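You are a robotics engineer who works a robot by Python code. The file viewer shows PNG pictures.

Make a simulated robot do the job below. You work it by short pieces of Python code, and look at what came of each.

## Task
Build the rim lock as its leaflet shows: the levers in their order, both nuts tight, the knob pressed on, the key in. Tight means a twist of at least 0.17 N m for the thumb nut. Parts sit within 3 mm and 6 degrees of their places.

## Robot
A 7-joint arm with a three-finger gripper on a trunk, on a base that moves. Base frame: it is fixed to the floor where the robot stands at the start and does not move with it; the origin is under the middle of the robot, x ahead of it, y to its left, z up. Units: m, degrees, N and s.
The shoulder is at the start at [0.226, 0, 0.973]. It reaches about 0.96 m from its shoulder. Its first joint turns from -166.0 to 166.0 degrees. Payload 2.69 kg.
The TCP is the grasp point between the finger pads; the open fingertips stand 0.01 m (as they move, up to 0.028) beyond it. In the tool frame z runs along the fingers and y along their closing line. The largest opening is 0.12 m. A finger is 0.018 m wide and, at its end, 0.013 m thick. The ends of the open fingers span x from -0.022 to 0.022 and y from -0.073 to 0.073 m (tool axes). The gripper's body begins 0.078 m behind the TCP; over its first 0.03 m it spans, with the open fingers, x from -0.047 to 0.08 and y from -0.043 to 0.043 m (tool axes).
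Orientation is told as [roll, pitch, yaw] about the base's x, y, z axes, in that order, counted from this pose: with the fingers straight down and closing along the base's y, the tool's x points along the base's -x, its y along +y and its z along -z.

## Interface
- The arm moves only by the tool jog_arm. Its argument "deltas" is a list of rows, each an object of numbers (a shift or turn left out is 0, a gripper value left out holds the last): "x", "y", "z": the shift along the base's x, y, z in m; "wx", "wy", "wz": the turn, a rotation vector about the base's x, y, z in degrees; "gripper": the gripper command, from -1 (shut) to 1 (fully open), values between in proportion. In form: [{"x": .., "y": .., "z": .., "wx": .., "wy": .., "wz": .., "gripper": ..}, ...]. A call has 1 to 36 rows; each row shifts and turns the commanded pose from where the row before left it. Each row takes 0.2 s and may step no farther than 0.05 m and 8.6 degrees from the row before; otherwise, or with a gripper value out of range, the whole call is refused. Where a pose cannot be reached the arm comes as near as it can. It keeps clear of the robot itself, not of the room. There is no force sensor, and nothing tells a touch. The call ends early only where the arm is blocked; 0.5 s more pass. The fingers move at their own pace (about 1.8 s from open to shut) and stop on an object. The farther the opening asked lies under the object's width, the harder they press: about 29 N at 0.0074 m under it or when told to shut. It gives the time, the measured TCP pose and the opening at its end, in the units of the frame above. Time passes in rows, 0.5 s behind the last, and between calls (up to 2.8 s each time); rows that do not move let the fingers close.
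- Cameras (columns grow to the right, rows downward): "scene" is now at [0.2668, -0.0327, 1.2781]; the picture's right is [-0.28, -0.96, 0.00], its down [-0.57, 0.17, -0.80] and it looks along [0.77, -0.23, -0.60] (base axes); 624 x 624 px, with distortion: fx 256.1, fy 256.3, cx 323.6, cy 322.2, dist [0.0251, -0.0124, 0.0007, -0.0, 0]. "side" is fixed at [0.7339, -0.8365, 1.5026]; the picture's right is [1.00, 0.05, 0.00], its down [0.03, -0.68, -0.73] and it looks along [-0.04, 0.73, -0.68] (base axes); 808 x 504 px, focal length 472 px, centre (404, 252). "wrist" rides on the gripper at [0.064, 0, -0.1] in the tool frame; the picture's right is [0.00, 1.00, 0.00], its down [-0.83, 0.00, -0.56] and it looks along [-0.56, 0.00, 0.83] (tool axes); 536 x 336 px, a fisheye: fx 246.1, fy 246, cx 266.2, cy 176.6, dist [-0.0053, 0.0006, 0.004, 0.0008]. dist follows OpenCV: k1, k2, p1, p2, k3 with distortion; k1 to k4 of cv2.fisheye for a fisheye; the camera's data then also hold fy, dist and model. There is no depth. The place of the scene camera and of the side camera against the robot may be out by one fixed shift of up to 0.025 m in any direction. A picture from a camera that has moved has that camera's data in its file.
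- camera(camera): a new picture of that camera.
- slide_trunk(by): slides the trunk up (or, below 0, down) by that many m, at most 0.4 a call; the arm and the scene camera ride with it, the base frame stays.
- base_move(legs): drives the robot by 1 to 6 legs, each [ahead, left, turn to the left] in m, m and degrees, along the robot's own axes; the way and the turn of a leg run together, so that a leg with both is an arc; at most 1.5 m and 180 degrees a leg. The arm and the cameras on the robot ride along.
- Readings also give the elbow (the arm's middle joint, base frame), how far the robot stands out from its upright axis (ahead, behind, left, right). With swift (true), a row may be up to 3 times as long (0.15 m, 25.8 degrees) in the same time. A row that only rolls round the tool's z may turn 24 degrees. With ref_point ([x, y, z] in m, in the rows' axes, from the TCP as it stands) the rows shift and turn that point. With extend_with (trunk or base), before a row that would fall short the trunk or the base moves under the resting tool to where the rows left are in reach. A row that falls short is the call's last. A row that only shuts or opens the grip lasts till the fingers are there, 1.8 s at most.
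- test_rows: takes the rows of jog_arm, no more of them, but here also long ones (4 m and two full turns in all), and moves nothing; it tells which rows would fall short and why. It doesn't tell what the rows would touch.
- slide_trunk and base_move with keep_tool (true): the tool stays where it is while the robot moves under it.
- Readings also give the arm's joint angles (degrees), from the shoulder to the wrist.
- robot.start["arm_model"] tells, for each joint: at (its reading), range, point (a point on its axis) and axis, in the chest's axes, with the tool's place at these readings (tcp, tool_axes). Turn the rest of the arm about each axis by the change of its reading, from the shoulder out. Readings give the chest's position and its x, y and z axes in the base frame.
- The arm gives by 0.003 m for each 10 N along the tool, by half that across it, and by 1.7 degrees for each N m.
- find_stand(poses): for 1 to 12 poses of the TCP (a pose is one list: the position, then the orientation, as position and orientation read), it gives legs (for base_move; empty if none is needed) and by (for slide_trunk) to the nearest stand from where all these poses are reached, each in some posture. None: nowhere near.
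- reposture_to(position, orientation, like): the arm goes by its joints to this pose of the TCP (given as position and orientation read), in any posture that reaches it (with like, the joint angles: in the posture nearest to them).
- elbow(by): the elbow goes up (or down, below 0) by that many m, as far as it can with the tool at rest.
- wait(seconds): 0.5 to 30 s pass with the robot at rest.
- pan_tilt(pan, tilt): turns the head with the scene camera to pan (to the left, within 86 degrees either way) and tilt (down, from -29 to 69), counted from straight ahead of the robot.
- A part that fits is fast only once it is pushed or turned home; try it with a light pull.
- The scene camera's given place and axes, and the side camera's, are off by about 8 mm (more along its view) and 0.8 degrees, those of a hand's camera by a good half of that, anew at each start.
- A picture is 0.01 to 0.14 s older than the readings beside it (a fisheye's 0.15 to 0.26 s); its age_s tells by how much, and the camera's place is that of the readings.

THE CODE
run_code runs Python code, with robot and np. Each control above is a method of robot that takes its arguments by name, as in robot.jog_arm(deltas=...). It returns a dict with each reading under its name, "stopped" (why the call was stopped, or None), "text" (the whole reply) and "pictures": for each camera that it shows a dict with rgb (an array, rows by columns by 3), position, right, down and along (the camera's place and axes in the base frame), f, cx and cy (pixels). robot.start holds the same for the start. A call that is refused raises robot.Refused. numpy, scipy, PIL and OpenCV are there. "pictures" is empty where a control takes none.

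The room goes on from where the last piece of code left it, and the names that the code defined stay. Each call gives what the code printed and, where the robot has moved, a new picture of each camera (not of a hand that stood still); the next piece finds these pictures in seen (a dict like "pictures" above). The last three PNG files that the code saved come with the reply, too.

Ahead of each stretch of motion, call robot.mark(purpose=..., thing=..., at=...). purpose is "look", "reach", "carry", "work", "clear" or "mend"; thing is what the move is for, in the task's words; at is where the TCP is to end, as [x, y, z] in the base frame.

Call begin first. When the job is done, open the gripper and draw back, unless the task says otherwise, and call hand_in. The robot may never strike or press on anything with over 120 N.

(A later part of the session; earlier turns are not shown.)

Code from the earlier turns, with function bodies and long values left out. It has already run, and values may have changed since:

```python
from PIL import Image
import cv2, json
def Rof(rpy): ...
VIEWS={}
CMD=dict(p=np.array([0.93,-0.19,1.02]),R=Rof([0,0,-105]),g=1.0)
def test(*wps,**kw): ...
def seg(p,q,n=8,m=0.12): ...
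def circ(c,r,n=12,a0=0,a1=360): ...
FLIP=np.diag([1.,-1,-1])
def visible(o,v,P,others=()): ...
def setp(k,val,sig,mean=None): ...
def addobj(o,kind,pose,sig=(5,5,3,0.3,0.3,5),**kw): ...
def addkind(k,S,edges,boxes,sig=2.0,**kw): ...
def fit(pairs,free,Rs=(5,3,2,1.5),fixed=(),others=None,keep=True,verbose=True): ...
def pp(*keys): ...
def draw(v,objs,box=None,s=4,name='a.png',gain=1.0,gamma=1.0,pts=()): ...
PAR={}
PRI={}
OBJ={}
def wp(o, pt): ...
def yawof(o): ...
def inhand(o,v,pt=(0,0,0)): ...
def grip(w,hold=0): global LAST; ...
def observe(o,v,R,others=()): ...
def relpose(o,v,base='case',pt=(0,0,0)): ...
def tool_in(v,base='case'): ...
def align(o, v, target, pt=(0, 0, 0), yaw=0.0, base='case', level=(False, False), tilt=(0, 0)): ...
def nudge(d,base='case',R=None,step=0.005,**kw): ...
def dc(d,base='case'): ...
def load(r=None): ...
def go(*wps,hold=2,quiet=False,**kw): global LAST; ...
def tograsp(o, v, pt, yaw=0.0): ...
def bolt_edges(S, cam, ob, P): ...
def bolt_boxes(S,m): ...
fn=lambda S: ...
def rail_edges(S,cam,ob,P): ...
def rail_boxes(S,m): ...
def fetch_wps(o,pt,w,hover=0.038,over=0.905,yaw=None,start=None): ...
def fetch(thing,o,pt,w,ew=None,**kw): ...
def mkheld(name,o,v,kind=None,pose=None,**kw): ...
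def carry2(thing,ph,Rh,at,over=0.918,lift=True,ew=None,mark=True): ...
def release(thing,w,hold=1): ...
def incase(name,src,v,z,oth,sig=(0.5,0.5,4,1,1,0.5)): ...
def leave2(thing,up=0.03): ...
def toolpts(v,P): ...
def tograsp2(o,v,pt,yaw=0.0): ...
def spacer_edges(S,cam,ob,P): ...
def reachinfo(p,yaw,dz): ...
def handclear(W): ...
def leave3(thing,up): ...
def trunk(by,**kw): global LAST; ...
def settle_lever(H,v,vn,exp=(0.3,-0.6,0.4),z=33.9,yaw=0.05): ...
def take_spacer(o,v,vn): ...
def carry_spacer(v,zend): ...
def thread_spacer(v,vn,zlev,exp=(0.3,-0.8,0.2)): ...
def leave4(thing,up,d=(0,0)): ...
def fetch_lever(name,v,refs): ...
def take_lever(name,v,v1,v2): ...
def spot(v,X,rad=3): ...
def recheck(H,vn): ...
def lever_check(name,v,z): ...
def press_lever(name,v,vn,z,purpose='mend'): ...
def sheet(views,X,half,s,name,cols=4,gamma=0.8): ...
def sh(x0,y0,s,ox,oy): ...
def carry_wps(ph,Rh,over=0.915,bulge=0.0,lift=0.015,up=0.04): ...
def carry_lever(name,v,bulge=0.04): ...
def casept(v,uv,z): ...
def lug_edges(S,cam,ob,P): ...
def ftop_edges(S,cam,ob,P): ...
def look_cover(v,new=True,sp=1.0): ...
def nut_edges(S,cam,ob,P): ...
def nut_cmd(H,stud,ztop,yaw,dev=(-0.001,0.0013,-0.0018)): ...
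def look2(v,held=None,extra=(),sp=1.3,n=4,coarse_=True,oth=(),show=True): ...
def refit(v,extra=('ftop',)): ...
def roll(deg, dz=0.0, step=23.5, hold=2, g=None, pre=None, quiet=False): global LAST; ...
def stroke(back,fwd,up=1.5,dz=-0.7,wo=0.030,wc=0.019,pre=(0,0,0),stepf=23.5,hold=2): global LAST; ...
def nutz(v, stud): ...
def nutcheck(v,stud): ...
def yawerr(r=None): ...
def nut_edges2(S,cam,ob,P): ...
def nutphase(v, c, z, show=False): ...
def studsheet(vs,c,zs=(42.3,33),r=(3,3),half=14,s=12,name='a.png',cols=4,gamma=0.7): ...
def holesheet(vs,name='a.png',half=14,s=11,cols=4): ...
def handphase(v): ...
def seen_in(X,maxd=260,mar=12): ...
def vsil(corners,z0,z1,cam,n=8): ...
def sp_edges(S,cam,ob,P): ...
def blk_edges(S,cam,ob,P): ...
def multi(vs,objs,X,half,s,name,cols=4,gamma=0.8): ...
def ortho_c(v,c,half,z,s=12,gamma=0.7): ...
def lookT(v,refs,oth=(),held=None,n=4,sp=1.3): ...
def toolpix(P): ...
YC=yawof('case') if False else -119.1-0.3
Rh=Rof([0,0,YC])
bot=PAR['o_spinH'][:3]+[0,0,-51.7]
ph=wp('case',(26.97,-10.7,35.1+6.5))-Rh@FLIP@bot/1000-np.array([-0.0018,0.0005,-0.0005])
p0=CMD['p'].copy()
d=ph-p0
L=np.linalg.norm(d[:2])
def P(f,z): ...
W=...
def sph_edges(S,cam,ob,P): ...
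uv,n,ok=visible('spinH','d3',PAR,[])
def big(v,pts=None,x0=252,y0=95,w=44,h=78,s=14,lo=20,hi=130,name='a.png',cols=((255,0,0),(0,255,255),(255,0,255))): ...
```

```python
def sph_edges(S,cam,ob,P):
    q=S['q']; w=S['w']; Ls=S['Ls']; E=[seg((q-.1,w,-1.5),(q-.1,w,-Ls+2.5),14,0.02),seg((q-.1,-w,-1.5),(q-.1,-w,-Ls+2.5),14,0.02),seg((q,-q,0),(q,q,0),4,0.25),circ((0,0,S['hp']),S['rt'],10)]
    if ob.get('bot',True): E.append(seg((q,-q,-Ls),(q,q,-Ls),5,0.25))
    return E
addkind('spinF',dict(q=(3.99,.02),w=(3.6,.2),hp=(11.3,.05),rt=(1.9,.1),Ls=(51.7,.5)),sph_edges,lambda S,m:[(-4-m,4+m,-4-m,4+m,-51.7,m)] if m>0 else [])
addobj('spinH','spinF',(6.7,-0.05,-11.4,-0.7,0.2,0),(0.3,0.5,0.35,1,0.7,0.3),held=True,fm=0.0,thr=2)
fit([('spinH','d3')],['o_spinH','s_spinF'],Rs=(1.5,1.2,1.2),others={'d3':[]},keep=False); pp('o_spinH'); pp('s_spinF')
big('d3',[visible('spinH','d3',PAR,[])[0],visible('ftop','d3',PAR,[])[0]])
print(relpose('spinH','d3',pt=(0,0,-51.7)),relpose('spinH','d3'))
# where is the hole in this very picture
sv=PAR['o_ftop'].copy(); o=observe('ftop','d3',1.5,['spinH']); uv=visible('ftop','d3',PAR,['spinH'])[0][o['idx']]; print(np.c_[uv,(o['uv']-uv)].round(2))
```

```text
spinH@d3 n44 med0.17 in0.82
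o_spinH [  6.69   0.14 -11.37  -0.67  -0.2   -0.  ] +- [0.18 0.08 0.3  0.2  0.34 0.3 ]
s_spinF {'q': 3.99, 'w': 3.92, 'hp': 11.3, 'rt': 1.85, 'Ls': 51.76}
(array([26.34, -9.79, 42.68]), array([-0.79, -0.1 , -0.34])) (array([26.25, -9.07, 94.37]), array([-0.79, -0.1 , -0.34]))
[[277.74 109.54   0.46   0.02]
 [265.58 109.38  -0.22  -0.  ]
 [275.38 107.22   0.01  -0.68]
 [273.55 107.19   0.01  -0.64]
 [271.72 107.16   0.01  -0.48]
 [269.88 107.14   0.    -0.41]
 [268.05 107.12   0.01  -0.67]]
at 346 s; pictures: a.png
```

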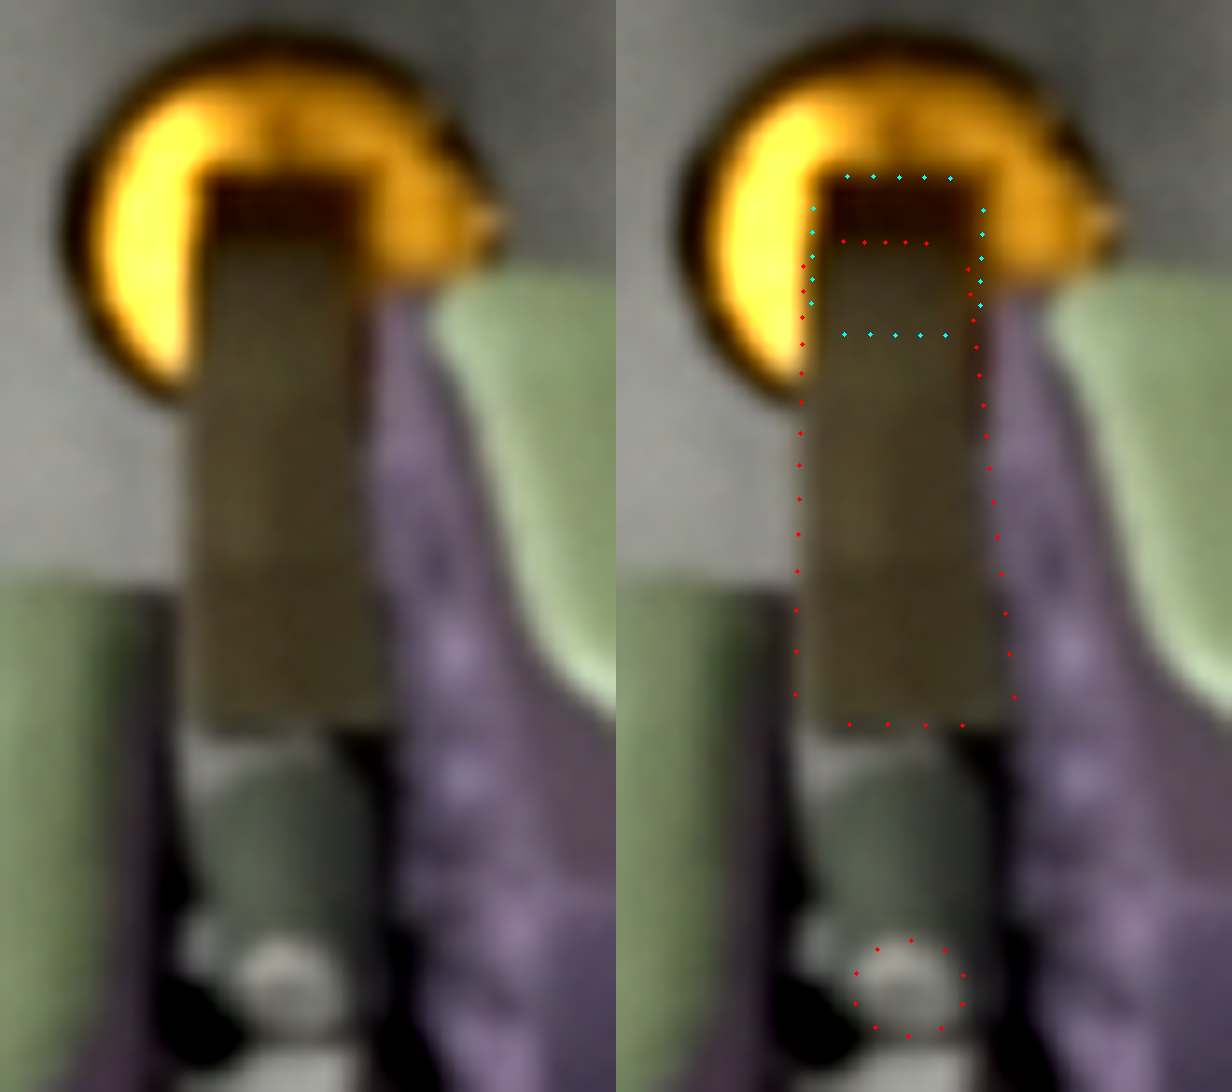

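```python
p,R=align('spinH','d3',(27.05,-10.75,36.8),pt=(0,0,-51.7),yaw=-0.2,level=(True,False))
go((p,R,None,0.004))
def spcheck(v):
    look2(v,None,('ftop',),oth=('spinH',),show=False)
    fit([('spinH',v)],['o_spinH'],Rs=(1.5,1.2,1.2),others={v:[]},keep=False,verbose=False)
    print(v,'dev',PAR['v_'+v].round(2),'held',PAR['o_spinH'].round(2),'end',relpose('spinH',v,pt=(0,0,-51.7)),'load',load())
    big(v,[visible('spinH',v,PAR,[])[0],visible('ftop',v,PAR,[])[0]])
spcheck('d4')
```

```text
t 346.9 rows 4 stop None err [-2.8  2.   1.3] [-0.3 -0.1 -0. ] w 0.0079 q [-30.5, 105.4, -94.1, 55.7, -74.3, 95.6, -15.1] chest 1.0229 [0.0, -0.0001] leaf 0.141
d4 dev [-2.27  0.69  0.53 -0.08  0.02 -0.15] held [  6.72   0.26 -11.38  -0.67  -1.07  -0.01] end (array([ 28.43, -11.21,  36.78]), array([ 0.08, -0.95, -0.31])) load 2.4
at 347 s; pictures: scene, wrist, side, a.png
```

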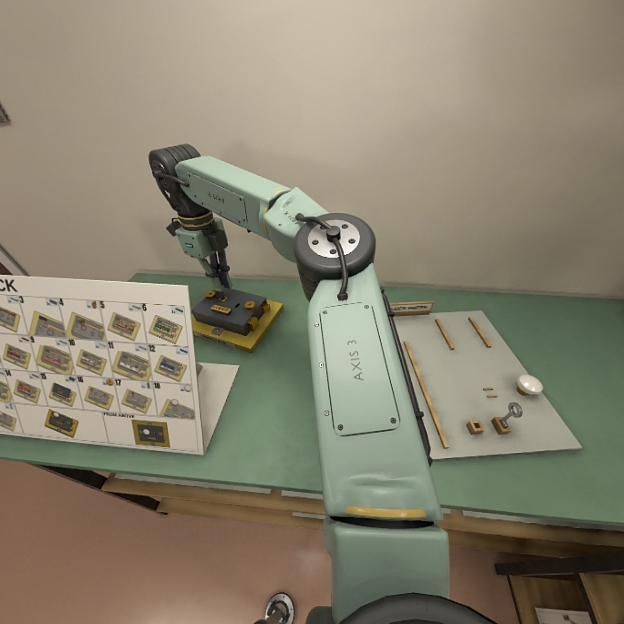

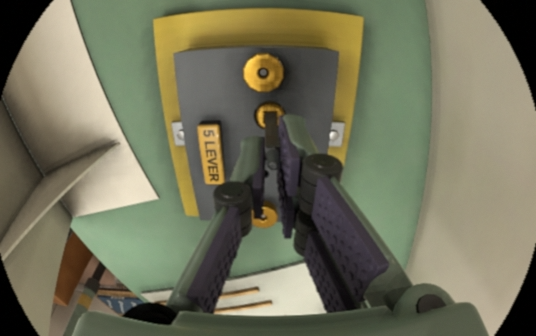

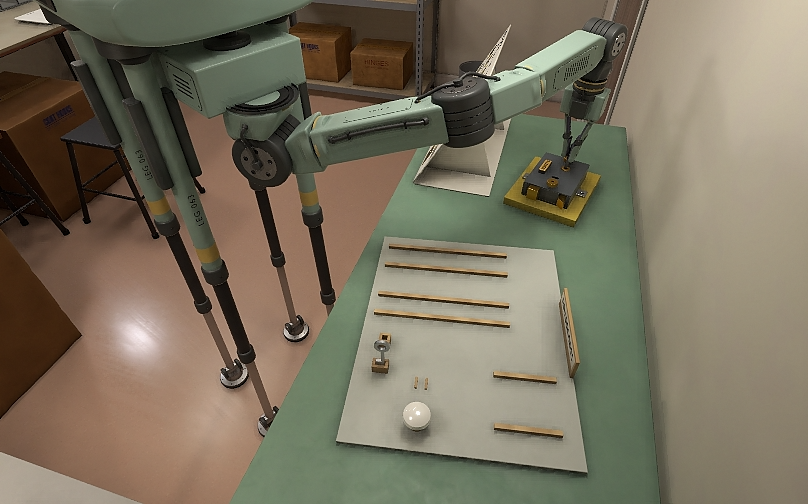

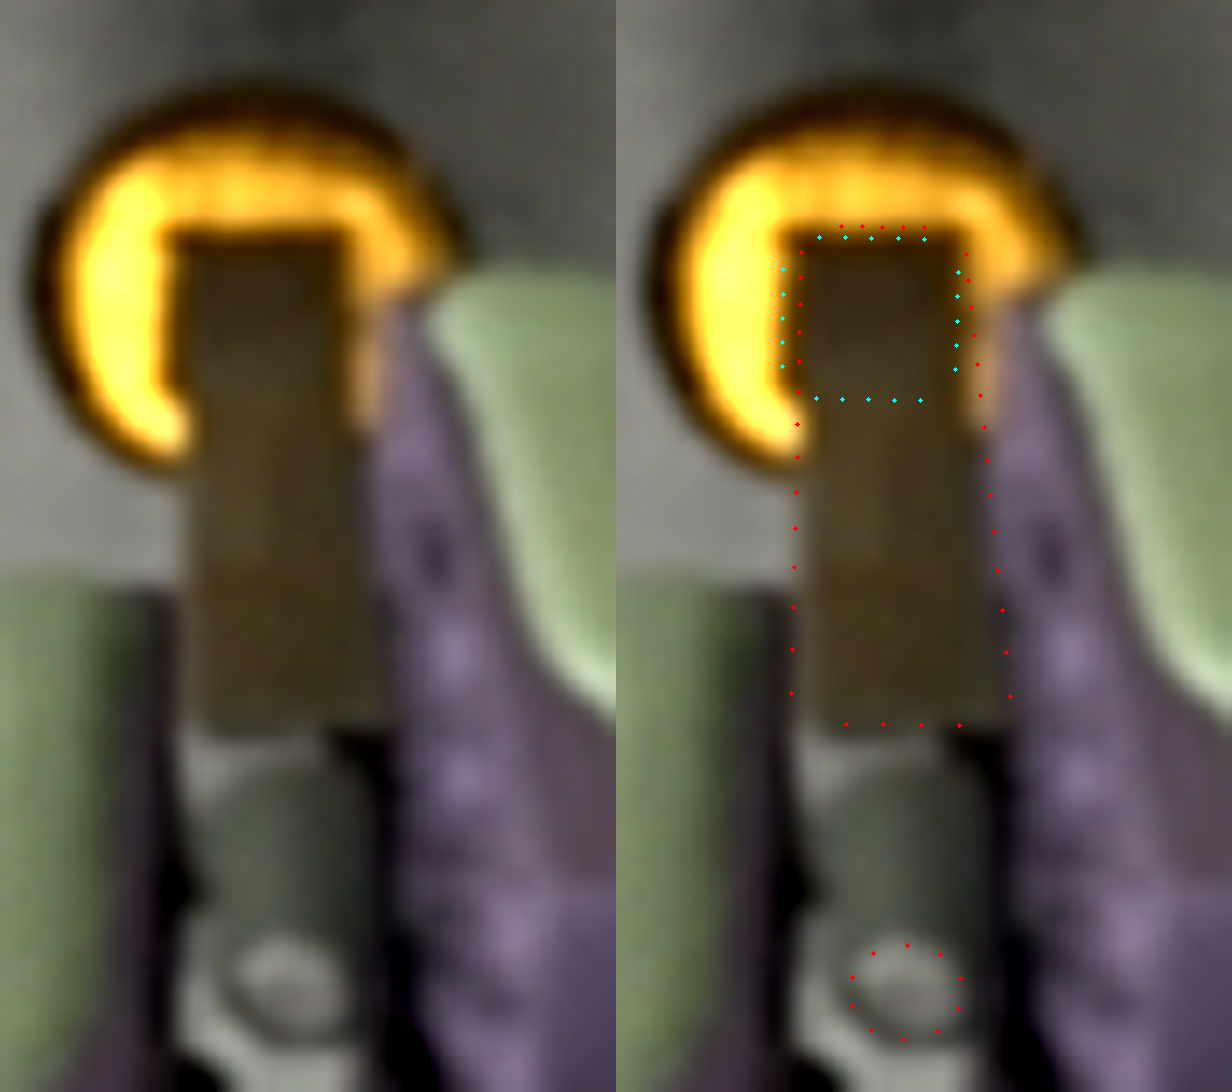

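```python
PAR['o_spinH'][:]=[6.69,0.17,-11.37,-0.67,-0.2,0]; PRI['o_spinH'][0][:]=PAR['o_spinH']; OBJ['spinH']['bot']=False
print(relpose('spinH','d4',pt=(0,0,-51.7)))
p1=CMD['p']+dc((-0.55,0.5,-0.5)); go((p1,None,None,0.002),(p1+[0,0,-0.0045],None,None,0.0023))
spcheck('d5')
```

```text
(array([ 27.61, -11.29,  36.78]), array([ 0.08, -0.08, -0.3 ]))
t 348.0 rows 5 stop None err [-2.6  1.9  1.6] [-0.2 -0.1 -0. ] w 0.0079 q [-30.0, 105.1, -94.2, 56.5, -74.5, 95.1, -14.7] chest 1.0229 [0.0, 0.0] leaf 0.142
d5 dev [-2.33  0.06  0.95 -0.01 -0.06 -0.17] held [  6.59   0.29 -11.27  -1.69  -0.28   0.  ] end (array([ 26.55, -11.88,  32.32]), array([-0.97, -0.25, -0.32])) load 2.4
at 348 s; pictures: scene, wrist, side, a.png
```

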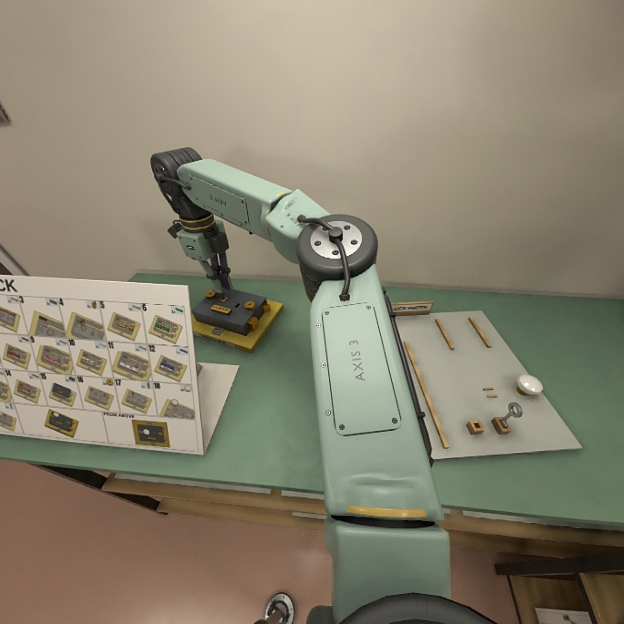

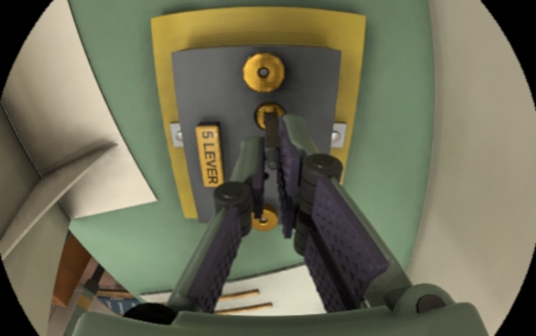

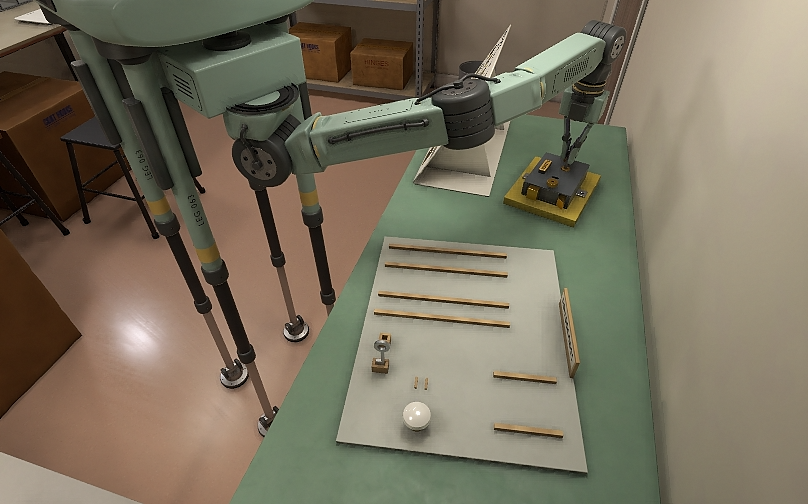

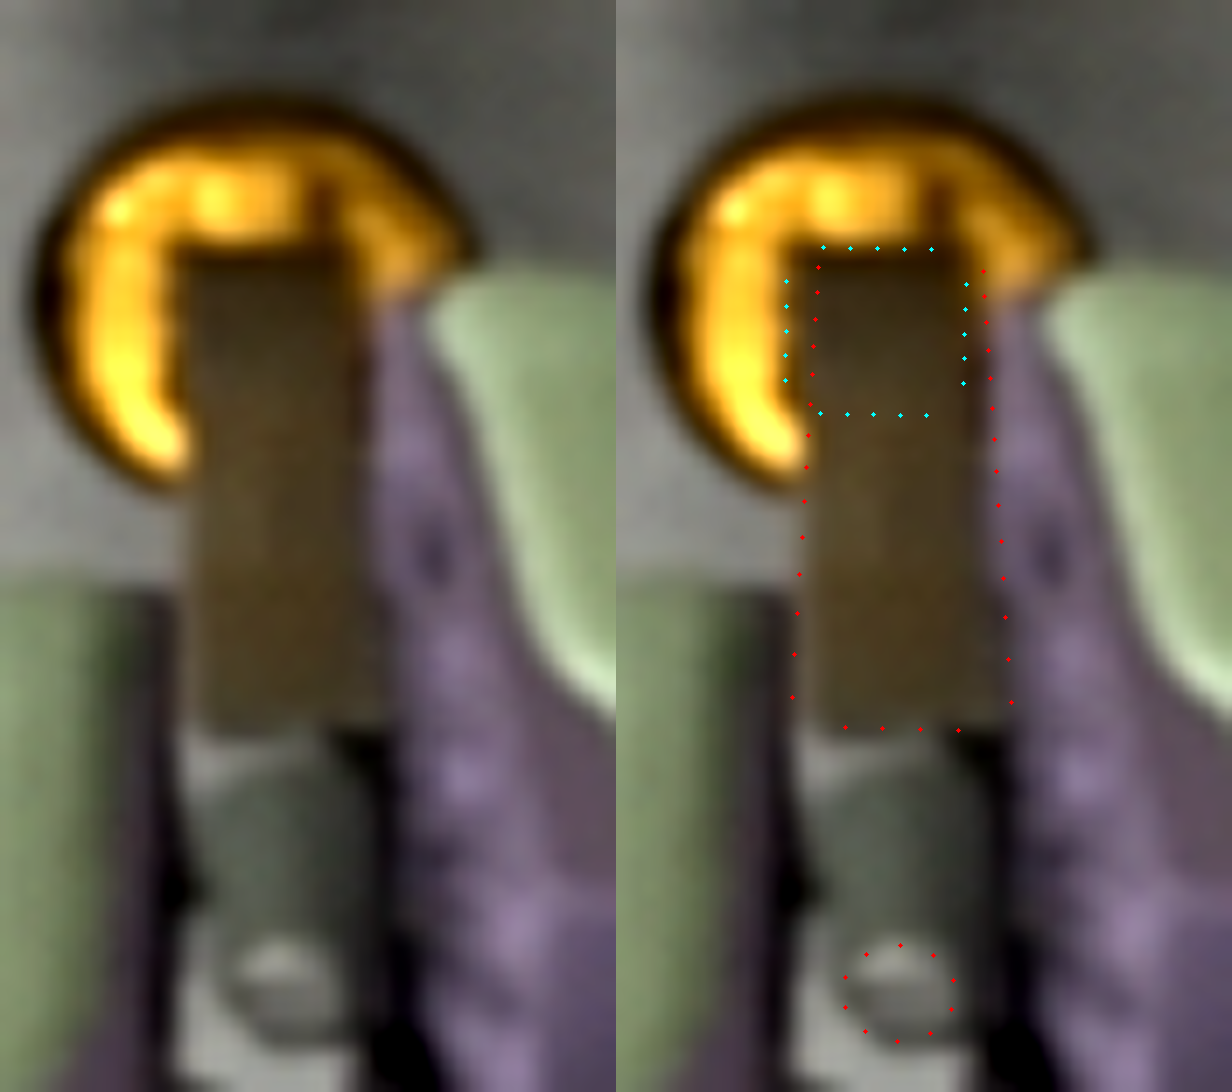

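```python
PAR['o_spinH'][:]=[6.65,0.22,-11.33,-0.7,-0.2,0]; setp('o_spinH',PAR['o_spinH'].copy(),[0.3,0.4,0.6,0.15,0.3,0.3])
print(relpose('spinH','d5',pt=(0,0,-51.7)))
nudge((0.3,0.15,-20),step=0.005)
spcheck('d6'); print(tool_in('d6'))
```

```text
(array([ 26.55, -11.06,  32.26]), array([ 0.02, -0.17, -0.32]))
t 349.6 rows 7 stop None err [-4.2  1.   1. ] [-0.2 -0.1 -0. ] w 0.0079 q [-29.6, 103.8, -94.9, 58.0, -75.2, 93.5, -13.9] chest 1.0229 [0.0, 0.0] leaf 0.139
d6 dev [-3.14  1.23  1.71 -0.1  -0.05 -0.17] held [  6.55   0.29 -10.98  -0.72  -0.25  -0.01] end (array([27.33, -9.62, 13.35]), array([-0.04, -0.13, -0.34])) load 2.4
(array([20.67, -9.97, 76.04]), array([ 0.68,  0.11, -0.32]))
at 350 s; pictures: scene, wrist, side, a.png
```

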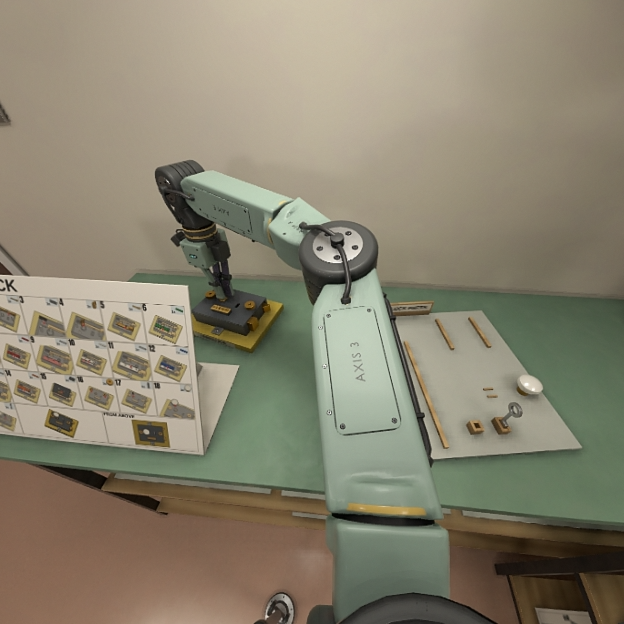

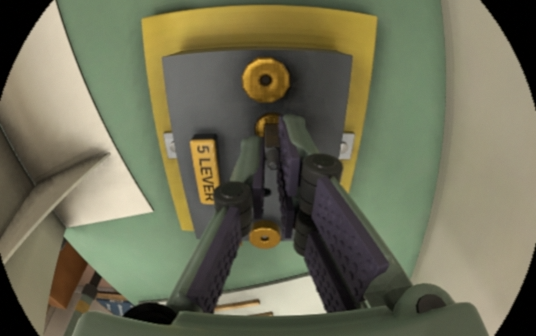

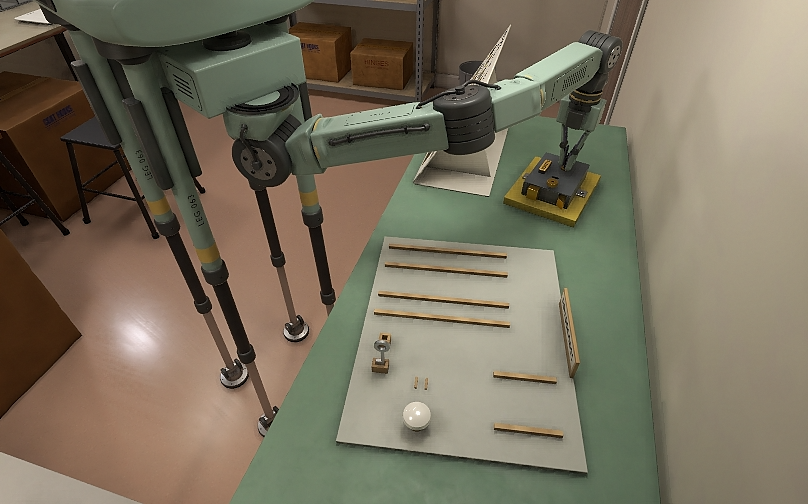

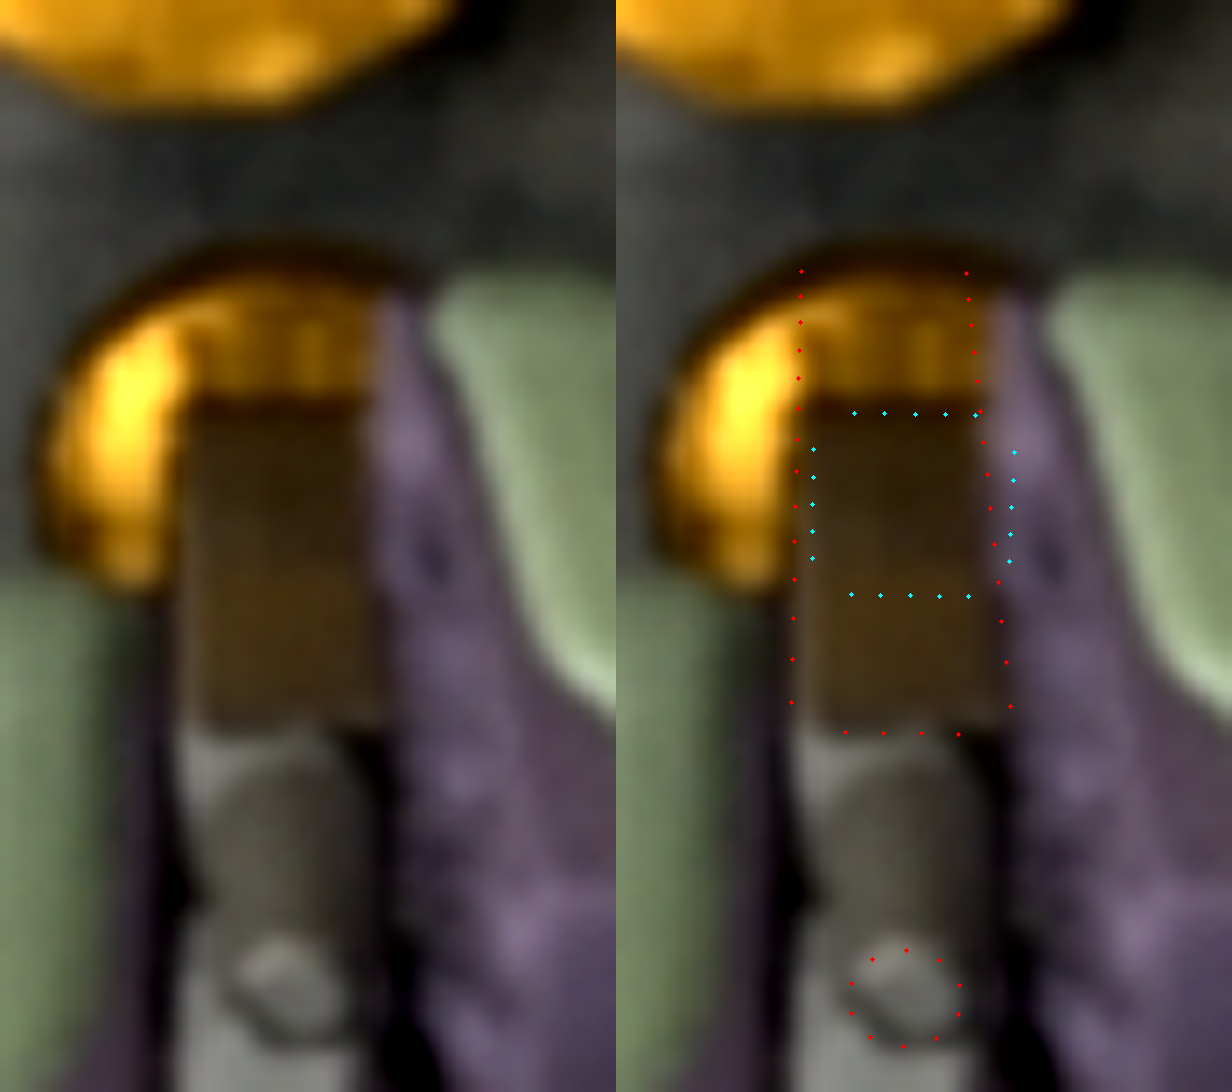

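```python
nudge((-0.2,-0.8,-5),step=0.0025)
spcheck('d7'); print(tool_in('d7'))
```

```text
t 350.7 rows 5 stop None err [-3.8  1.   1.2] [-0.2 -0.1 -0. ] w 0.0079 q [-29.4, 103.3, -95.0, 58.3, -75.4, 93.1, -13.9] chest 1.0229 [0.0, 0.0] leaf 0.139
d7 dev [-3.08  0.24  1.1  -0.02 -0.11 -0.18] held [  6.61   0.26 -11.28  -0.77  -0.21  -0.02] end (array([ 26.42, -11.04,   7.45]), array([-0.1 , -0.19, -0.35])) load 2.4
(array([ 19.63, -11.31,  70.43]), array([ 0.66,  0.01, -0.33]))
at 351 s; pictures: scene, wrist, side, a.png
```

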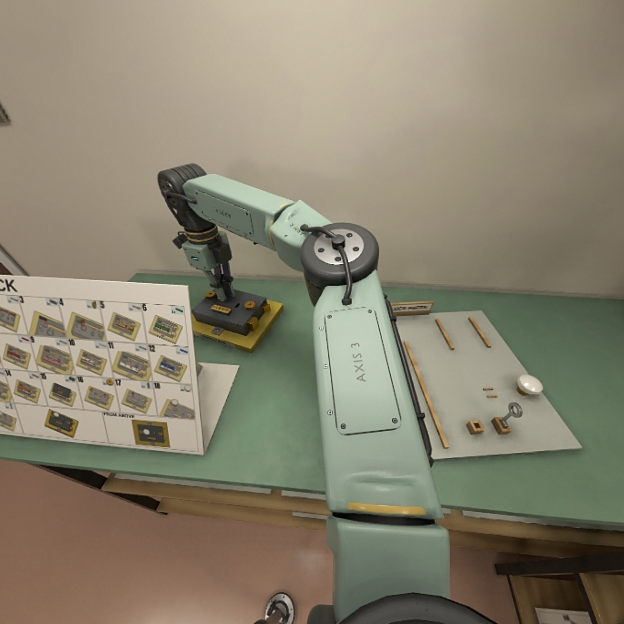

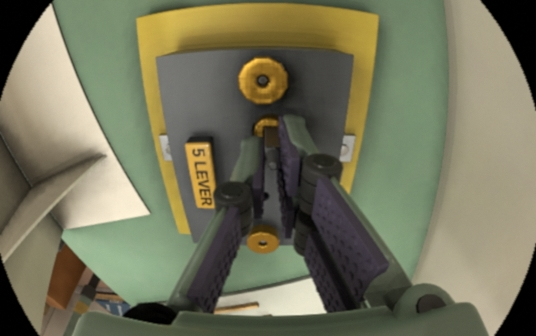

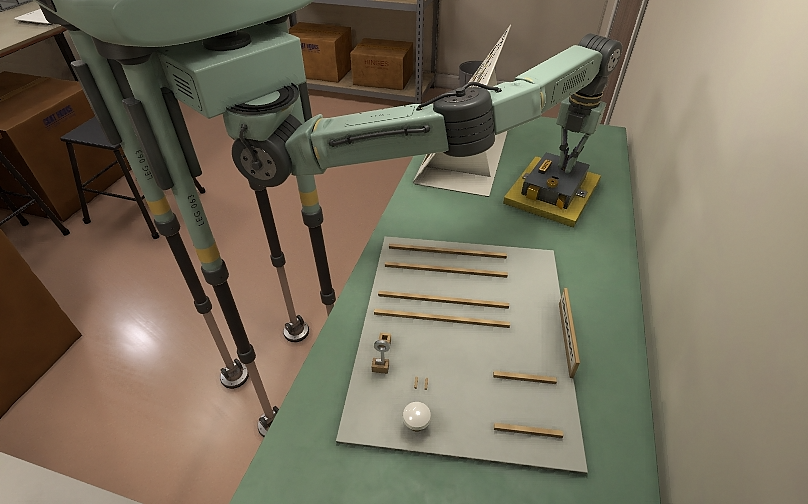

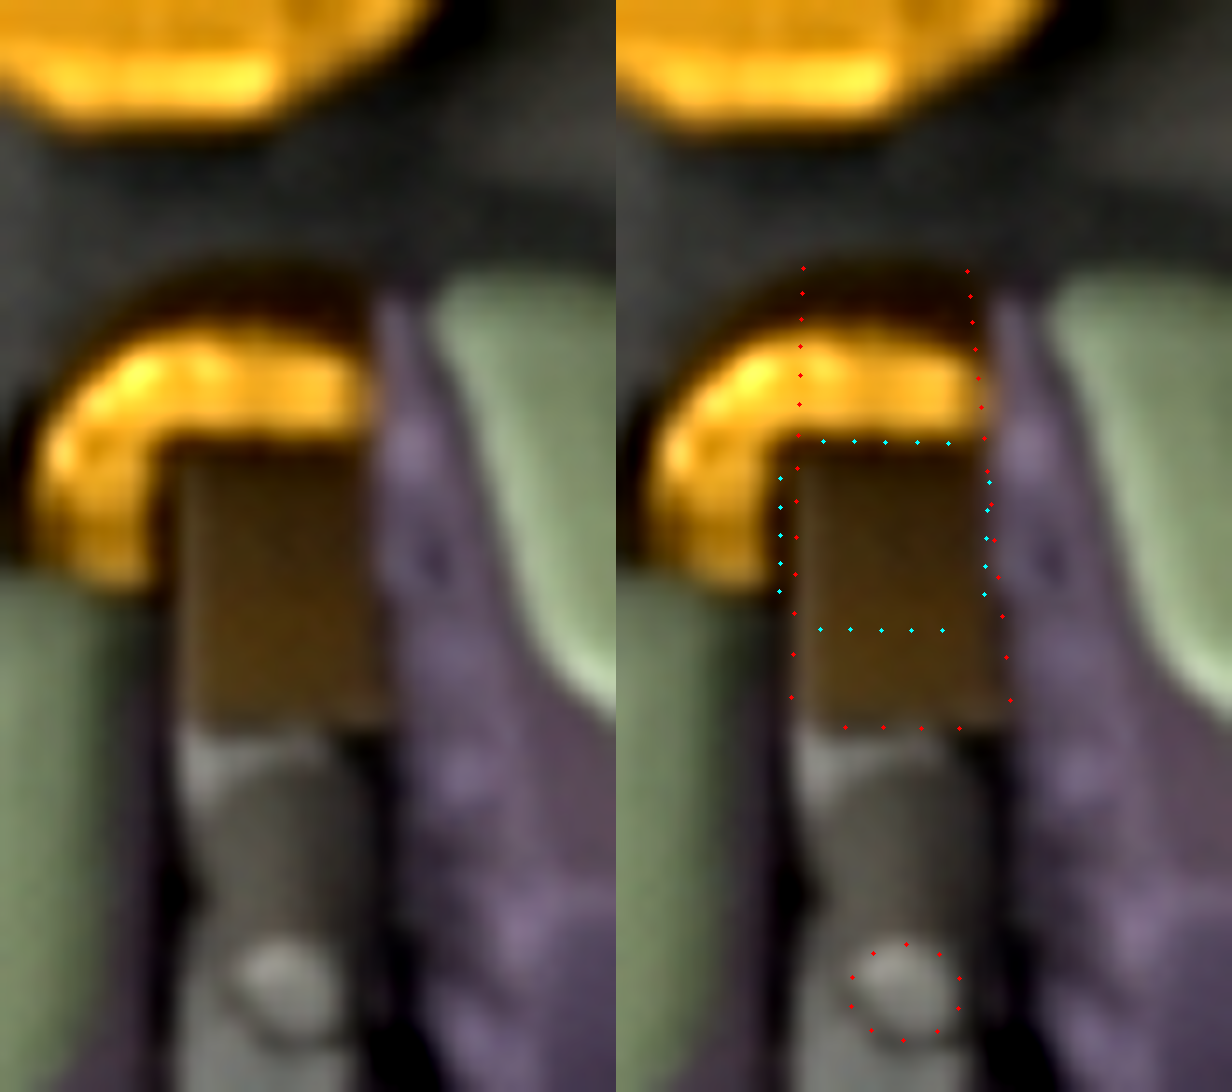

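```python
nudge((0.4,0.25,-4.2),step=0.0022)
spcheck('d8'); print(tool_in('d8'))
```

```text
t 351.7 rows 4 stop None err [-2.   1.6  3.1] [-0.1  0.1 -0. ] w 0.0079 q [-29.6, 103.1, -95.2, 58.0, -75.5, 92.9, -14.1] chest 1.0229 [-0.0003, 0.0] leaf 0.138
d8 dev [-2.81  0.65  2.45 -0.03 -0.07 -0.12] held [  6.66   0.15 -11.34  -0.78  -0.22  -0.02] end (array([ 27.33, -10.92,   4.53]), array([-0.08, -0.17, -0.28])) load 9.4
(array([ 20.53, -11.1 ,  67.58]), array([ 0.7 ,  0.05, -0.27]))
at 352 s; pictures: scene, wrist, side, a.png
```

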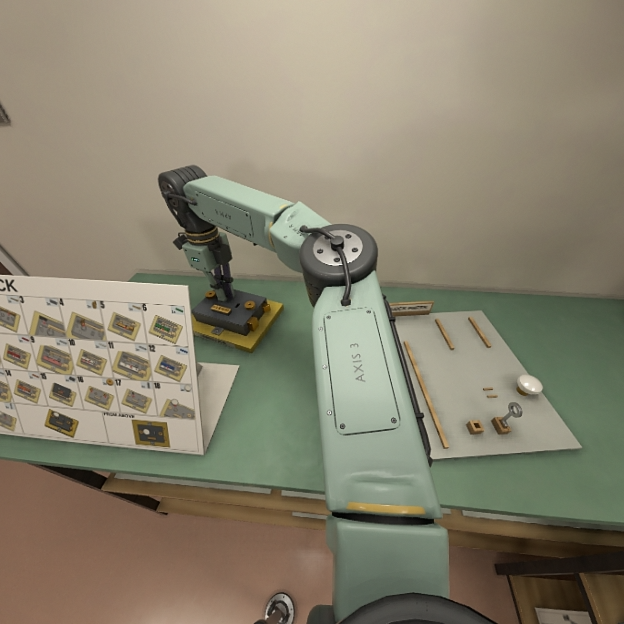

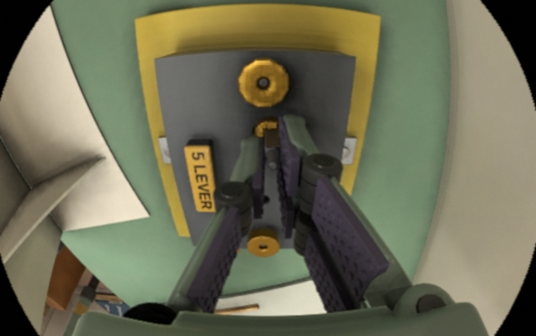

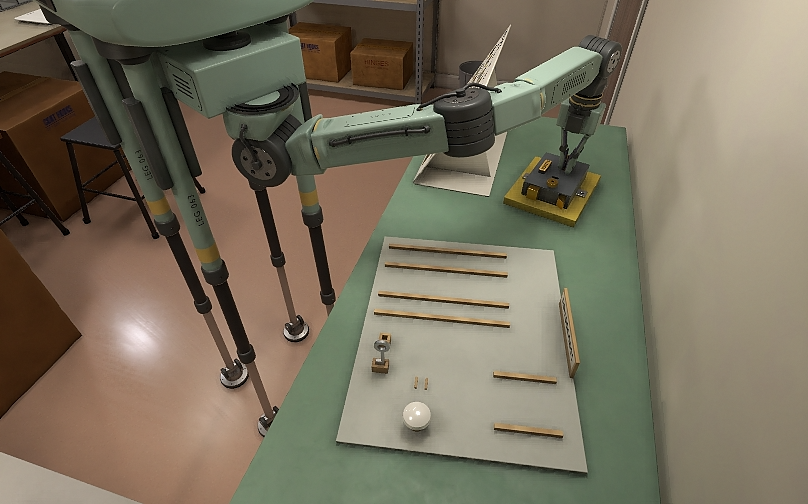

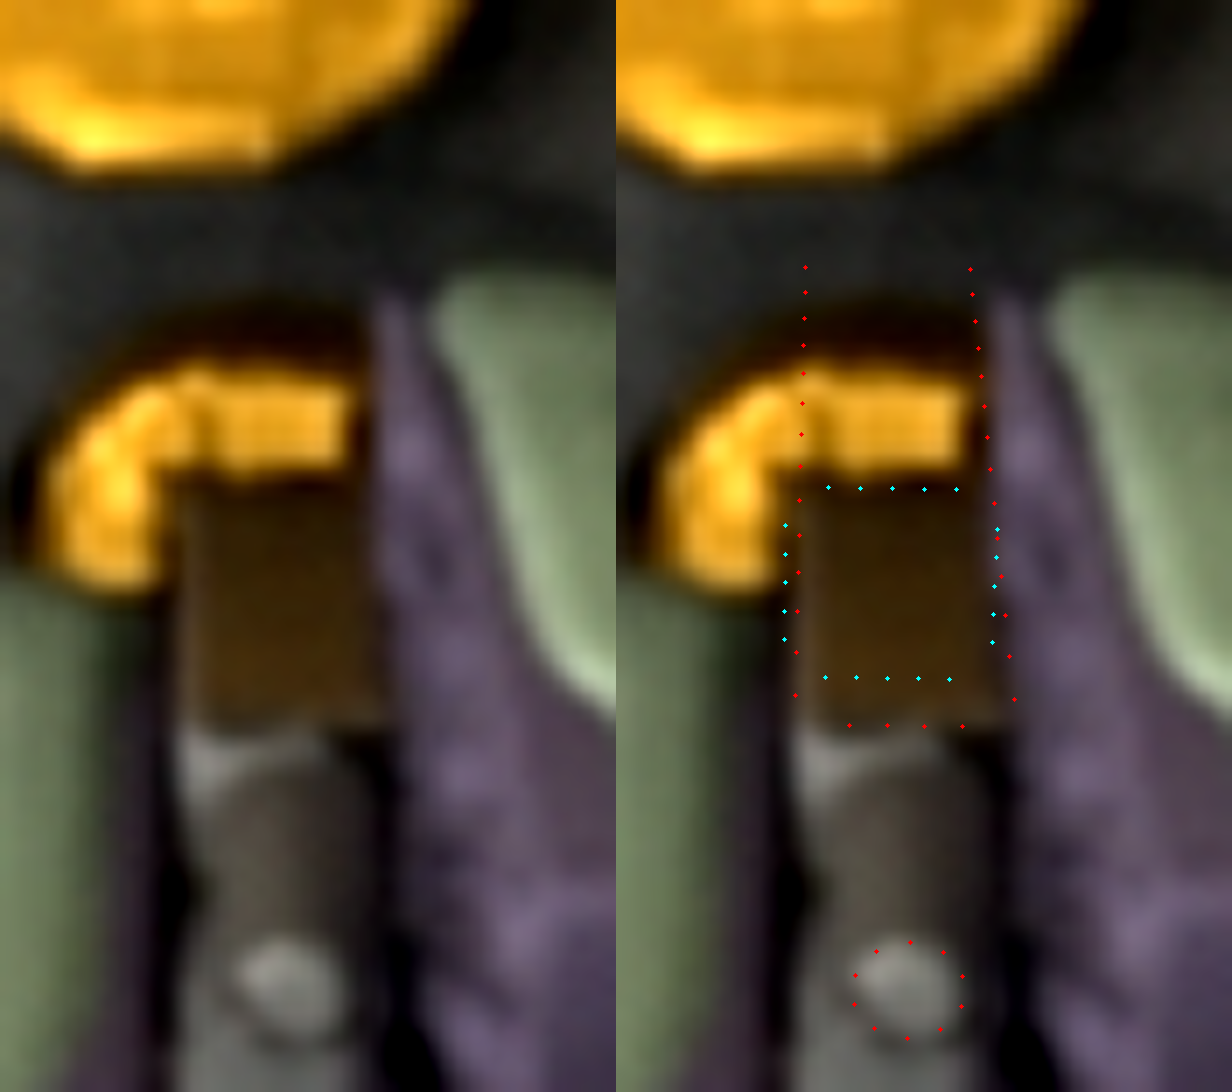

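```python
release('spindle',0.022,hold=1)
look2('d9',None,('ftop',),oth=())
addobj('spinC','spindle',(27,-10.8,56.2,0,0,-0.3),(1,1,1.5,1,1,1),on='case',fm=0.5,L=18)
fit([('spinC','d9')],['o_spinC'],Rs=(2,1.5,1.2),others={'d9':[]},keep=False); pp('o_spinC'); print(tool_in('d9'),load())
draw('d9',['spinC','ftop'],box=(220,100,330,200),s=8,name='a.png',gamma=0.7)
N_=seen_in((754,-491,835),maxd=330); print(N_)
```

```text
t 352.4 grip 0.0219 None err [-0.8  1.4  1.6]
[('case', 71, 0.1), ('coverC', 77, 0.13), ('ftop', 15, 0.63)]
v_d9 [-2.44  0.39  1.3  -0.02 -0.01 -0.18] +- [0.17 0.17 0.15 0.12 0.11 0.09]
spinC@d9 n40 med0.18 in0.82
o_spinC [ 27.21 -10.57  56.32  -1.3    0.39  -0.29] +- [0.59 0.09 1.01 0.4  0.91 0.97]
(array([ 20.48, -11.54,  66.43]), array([ 0.76,  0.06, -0.32])) 2.4
[('l0', [199.0, 215.0], 238, -94), ('l1', [171.0, 165.0], 157, -94), ('l2', [197.0, 228.0], 165, -95), ('l3', [197.0, 228.0], 165, -95), ('s0a', [271.0, 244.0], 181, -94), ('s0f', [271.0, 244.0], 181, -94), ('s0', [270.0, 243.0], 181, -94), ('s1', [270.0, 260.0], 173, -94), ('s2', [270.0, 261.0], 172, -94), ('f0', [276.0, 271.0], 252, -94), ('f1', [275.0, 283.0], 245, -93), ('g0', [170.0, 303.0], 297, -83), ('g3', [170.0, 297.0], 300, -83), ('p3', [513.0, 186.0], 274, 175), ('v1', [438.0, 275.0], 325, 174), ('v2', [438.0, 275.0], 325, 174), ('cv0', [110.0, 210.0], 219, -94), ('cv1', [98.0, 227.0], 209, -94), ('cv2', [108.0, 206.0], 222, -94), ('n0', [371.0, 209.0], 178, -94), ('n1', [380.0, 227.0], 165, -94), ('m0', [363.0, 61.0], 131, -139), ('m1', [379.0, 69.0], 114, -139), ('m2', [376.0, 66.0], 114, -139), ('d0', [337.0, 258.0], 261, -94), ('d1', [338.0, 271.0], 252, -94), ('d2', [339.0, 271.0], 252, -94)]
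at 352 s; pictures: scene, wrist, side, a.png
```

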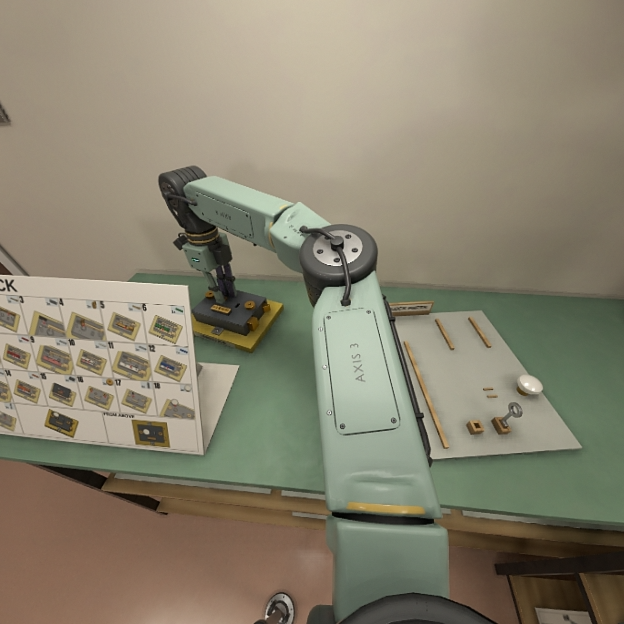

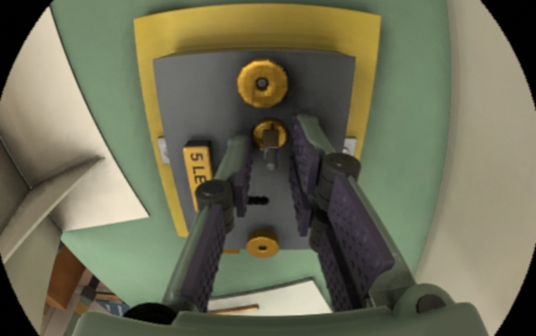

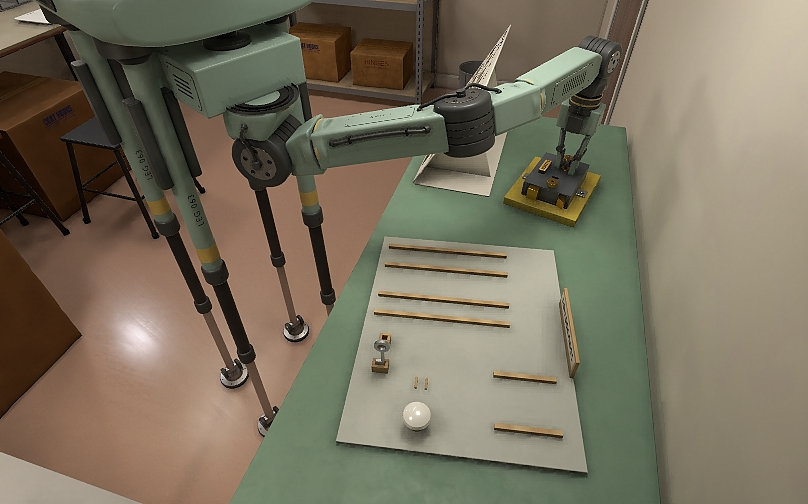

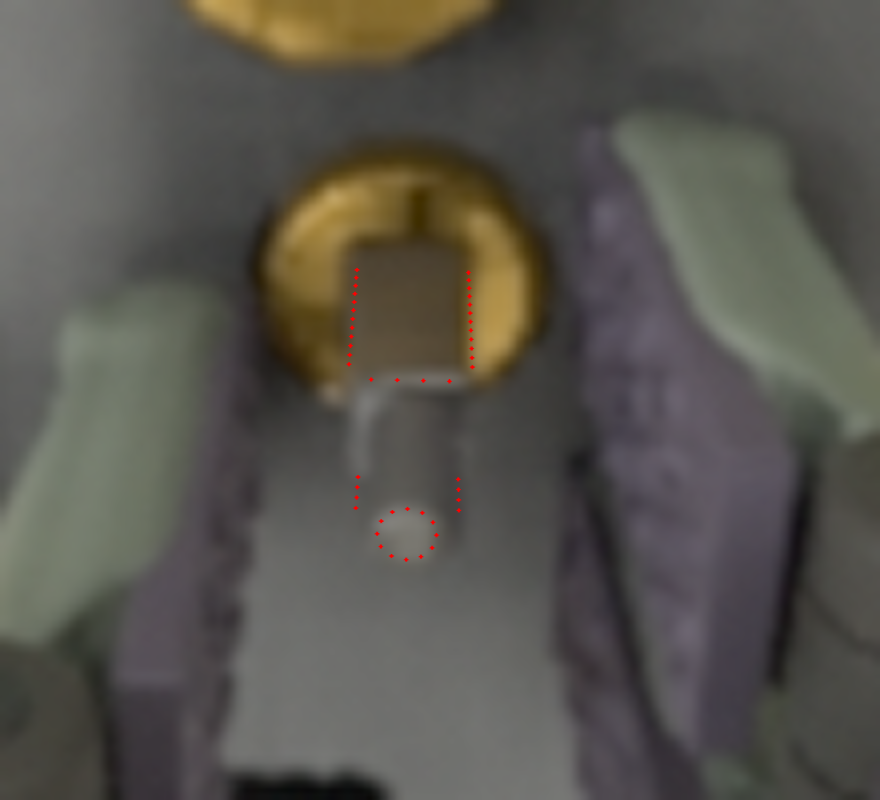

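```python
sheet(['l0','l1','l2','s0','f0','g0','p3','cv0','cv1','n0','m0','m1'],(754,-491,828),58,3,'a.png',cols=4)
sc=seen['scene']['rgb']; sd=seen['side']['rgb']
A=cv2.resize(sc[360:410,505:555],None,fx=10,fy=10,interpolation=cv2.INTER_CUBIC); B=cv2.resize(sd[392:442,392:442],None,fx=10,fy=10,interpolation=cv2.INTER_CUBIC)
Image.fromarray(np.hstack([A,B])).save('b.png')
```

```text
at 352 s; pictures: a.png, b.png
```

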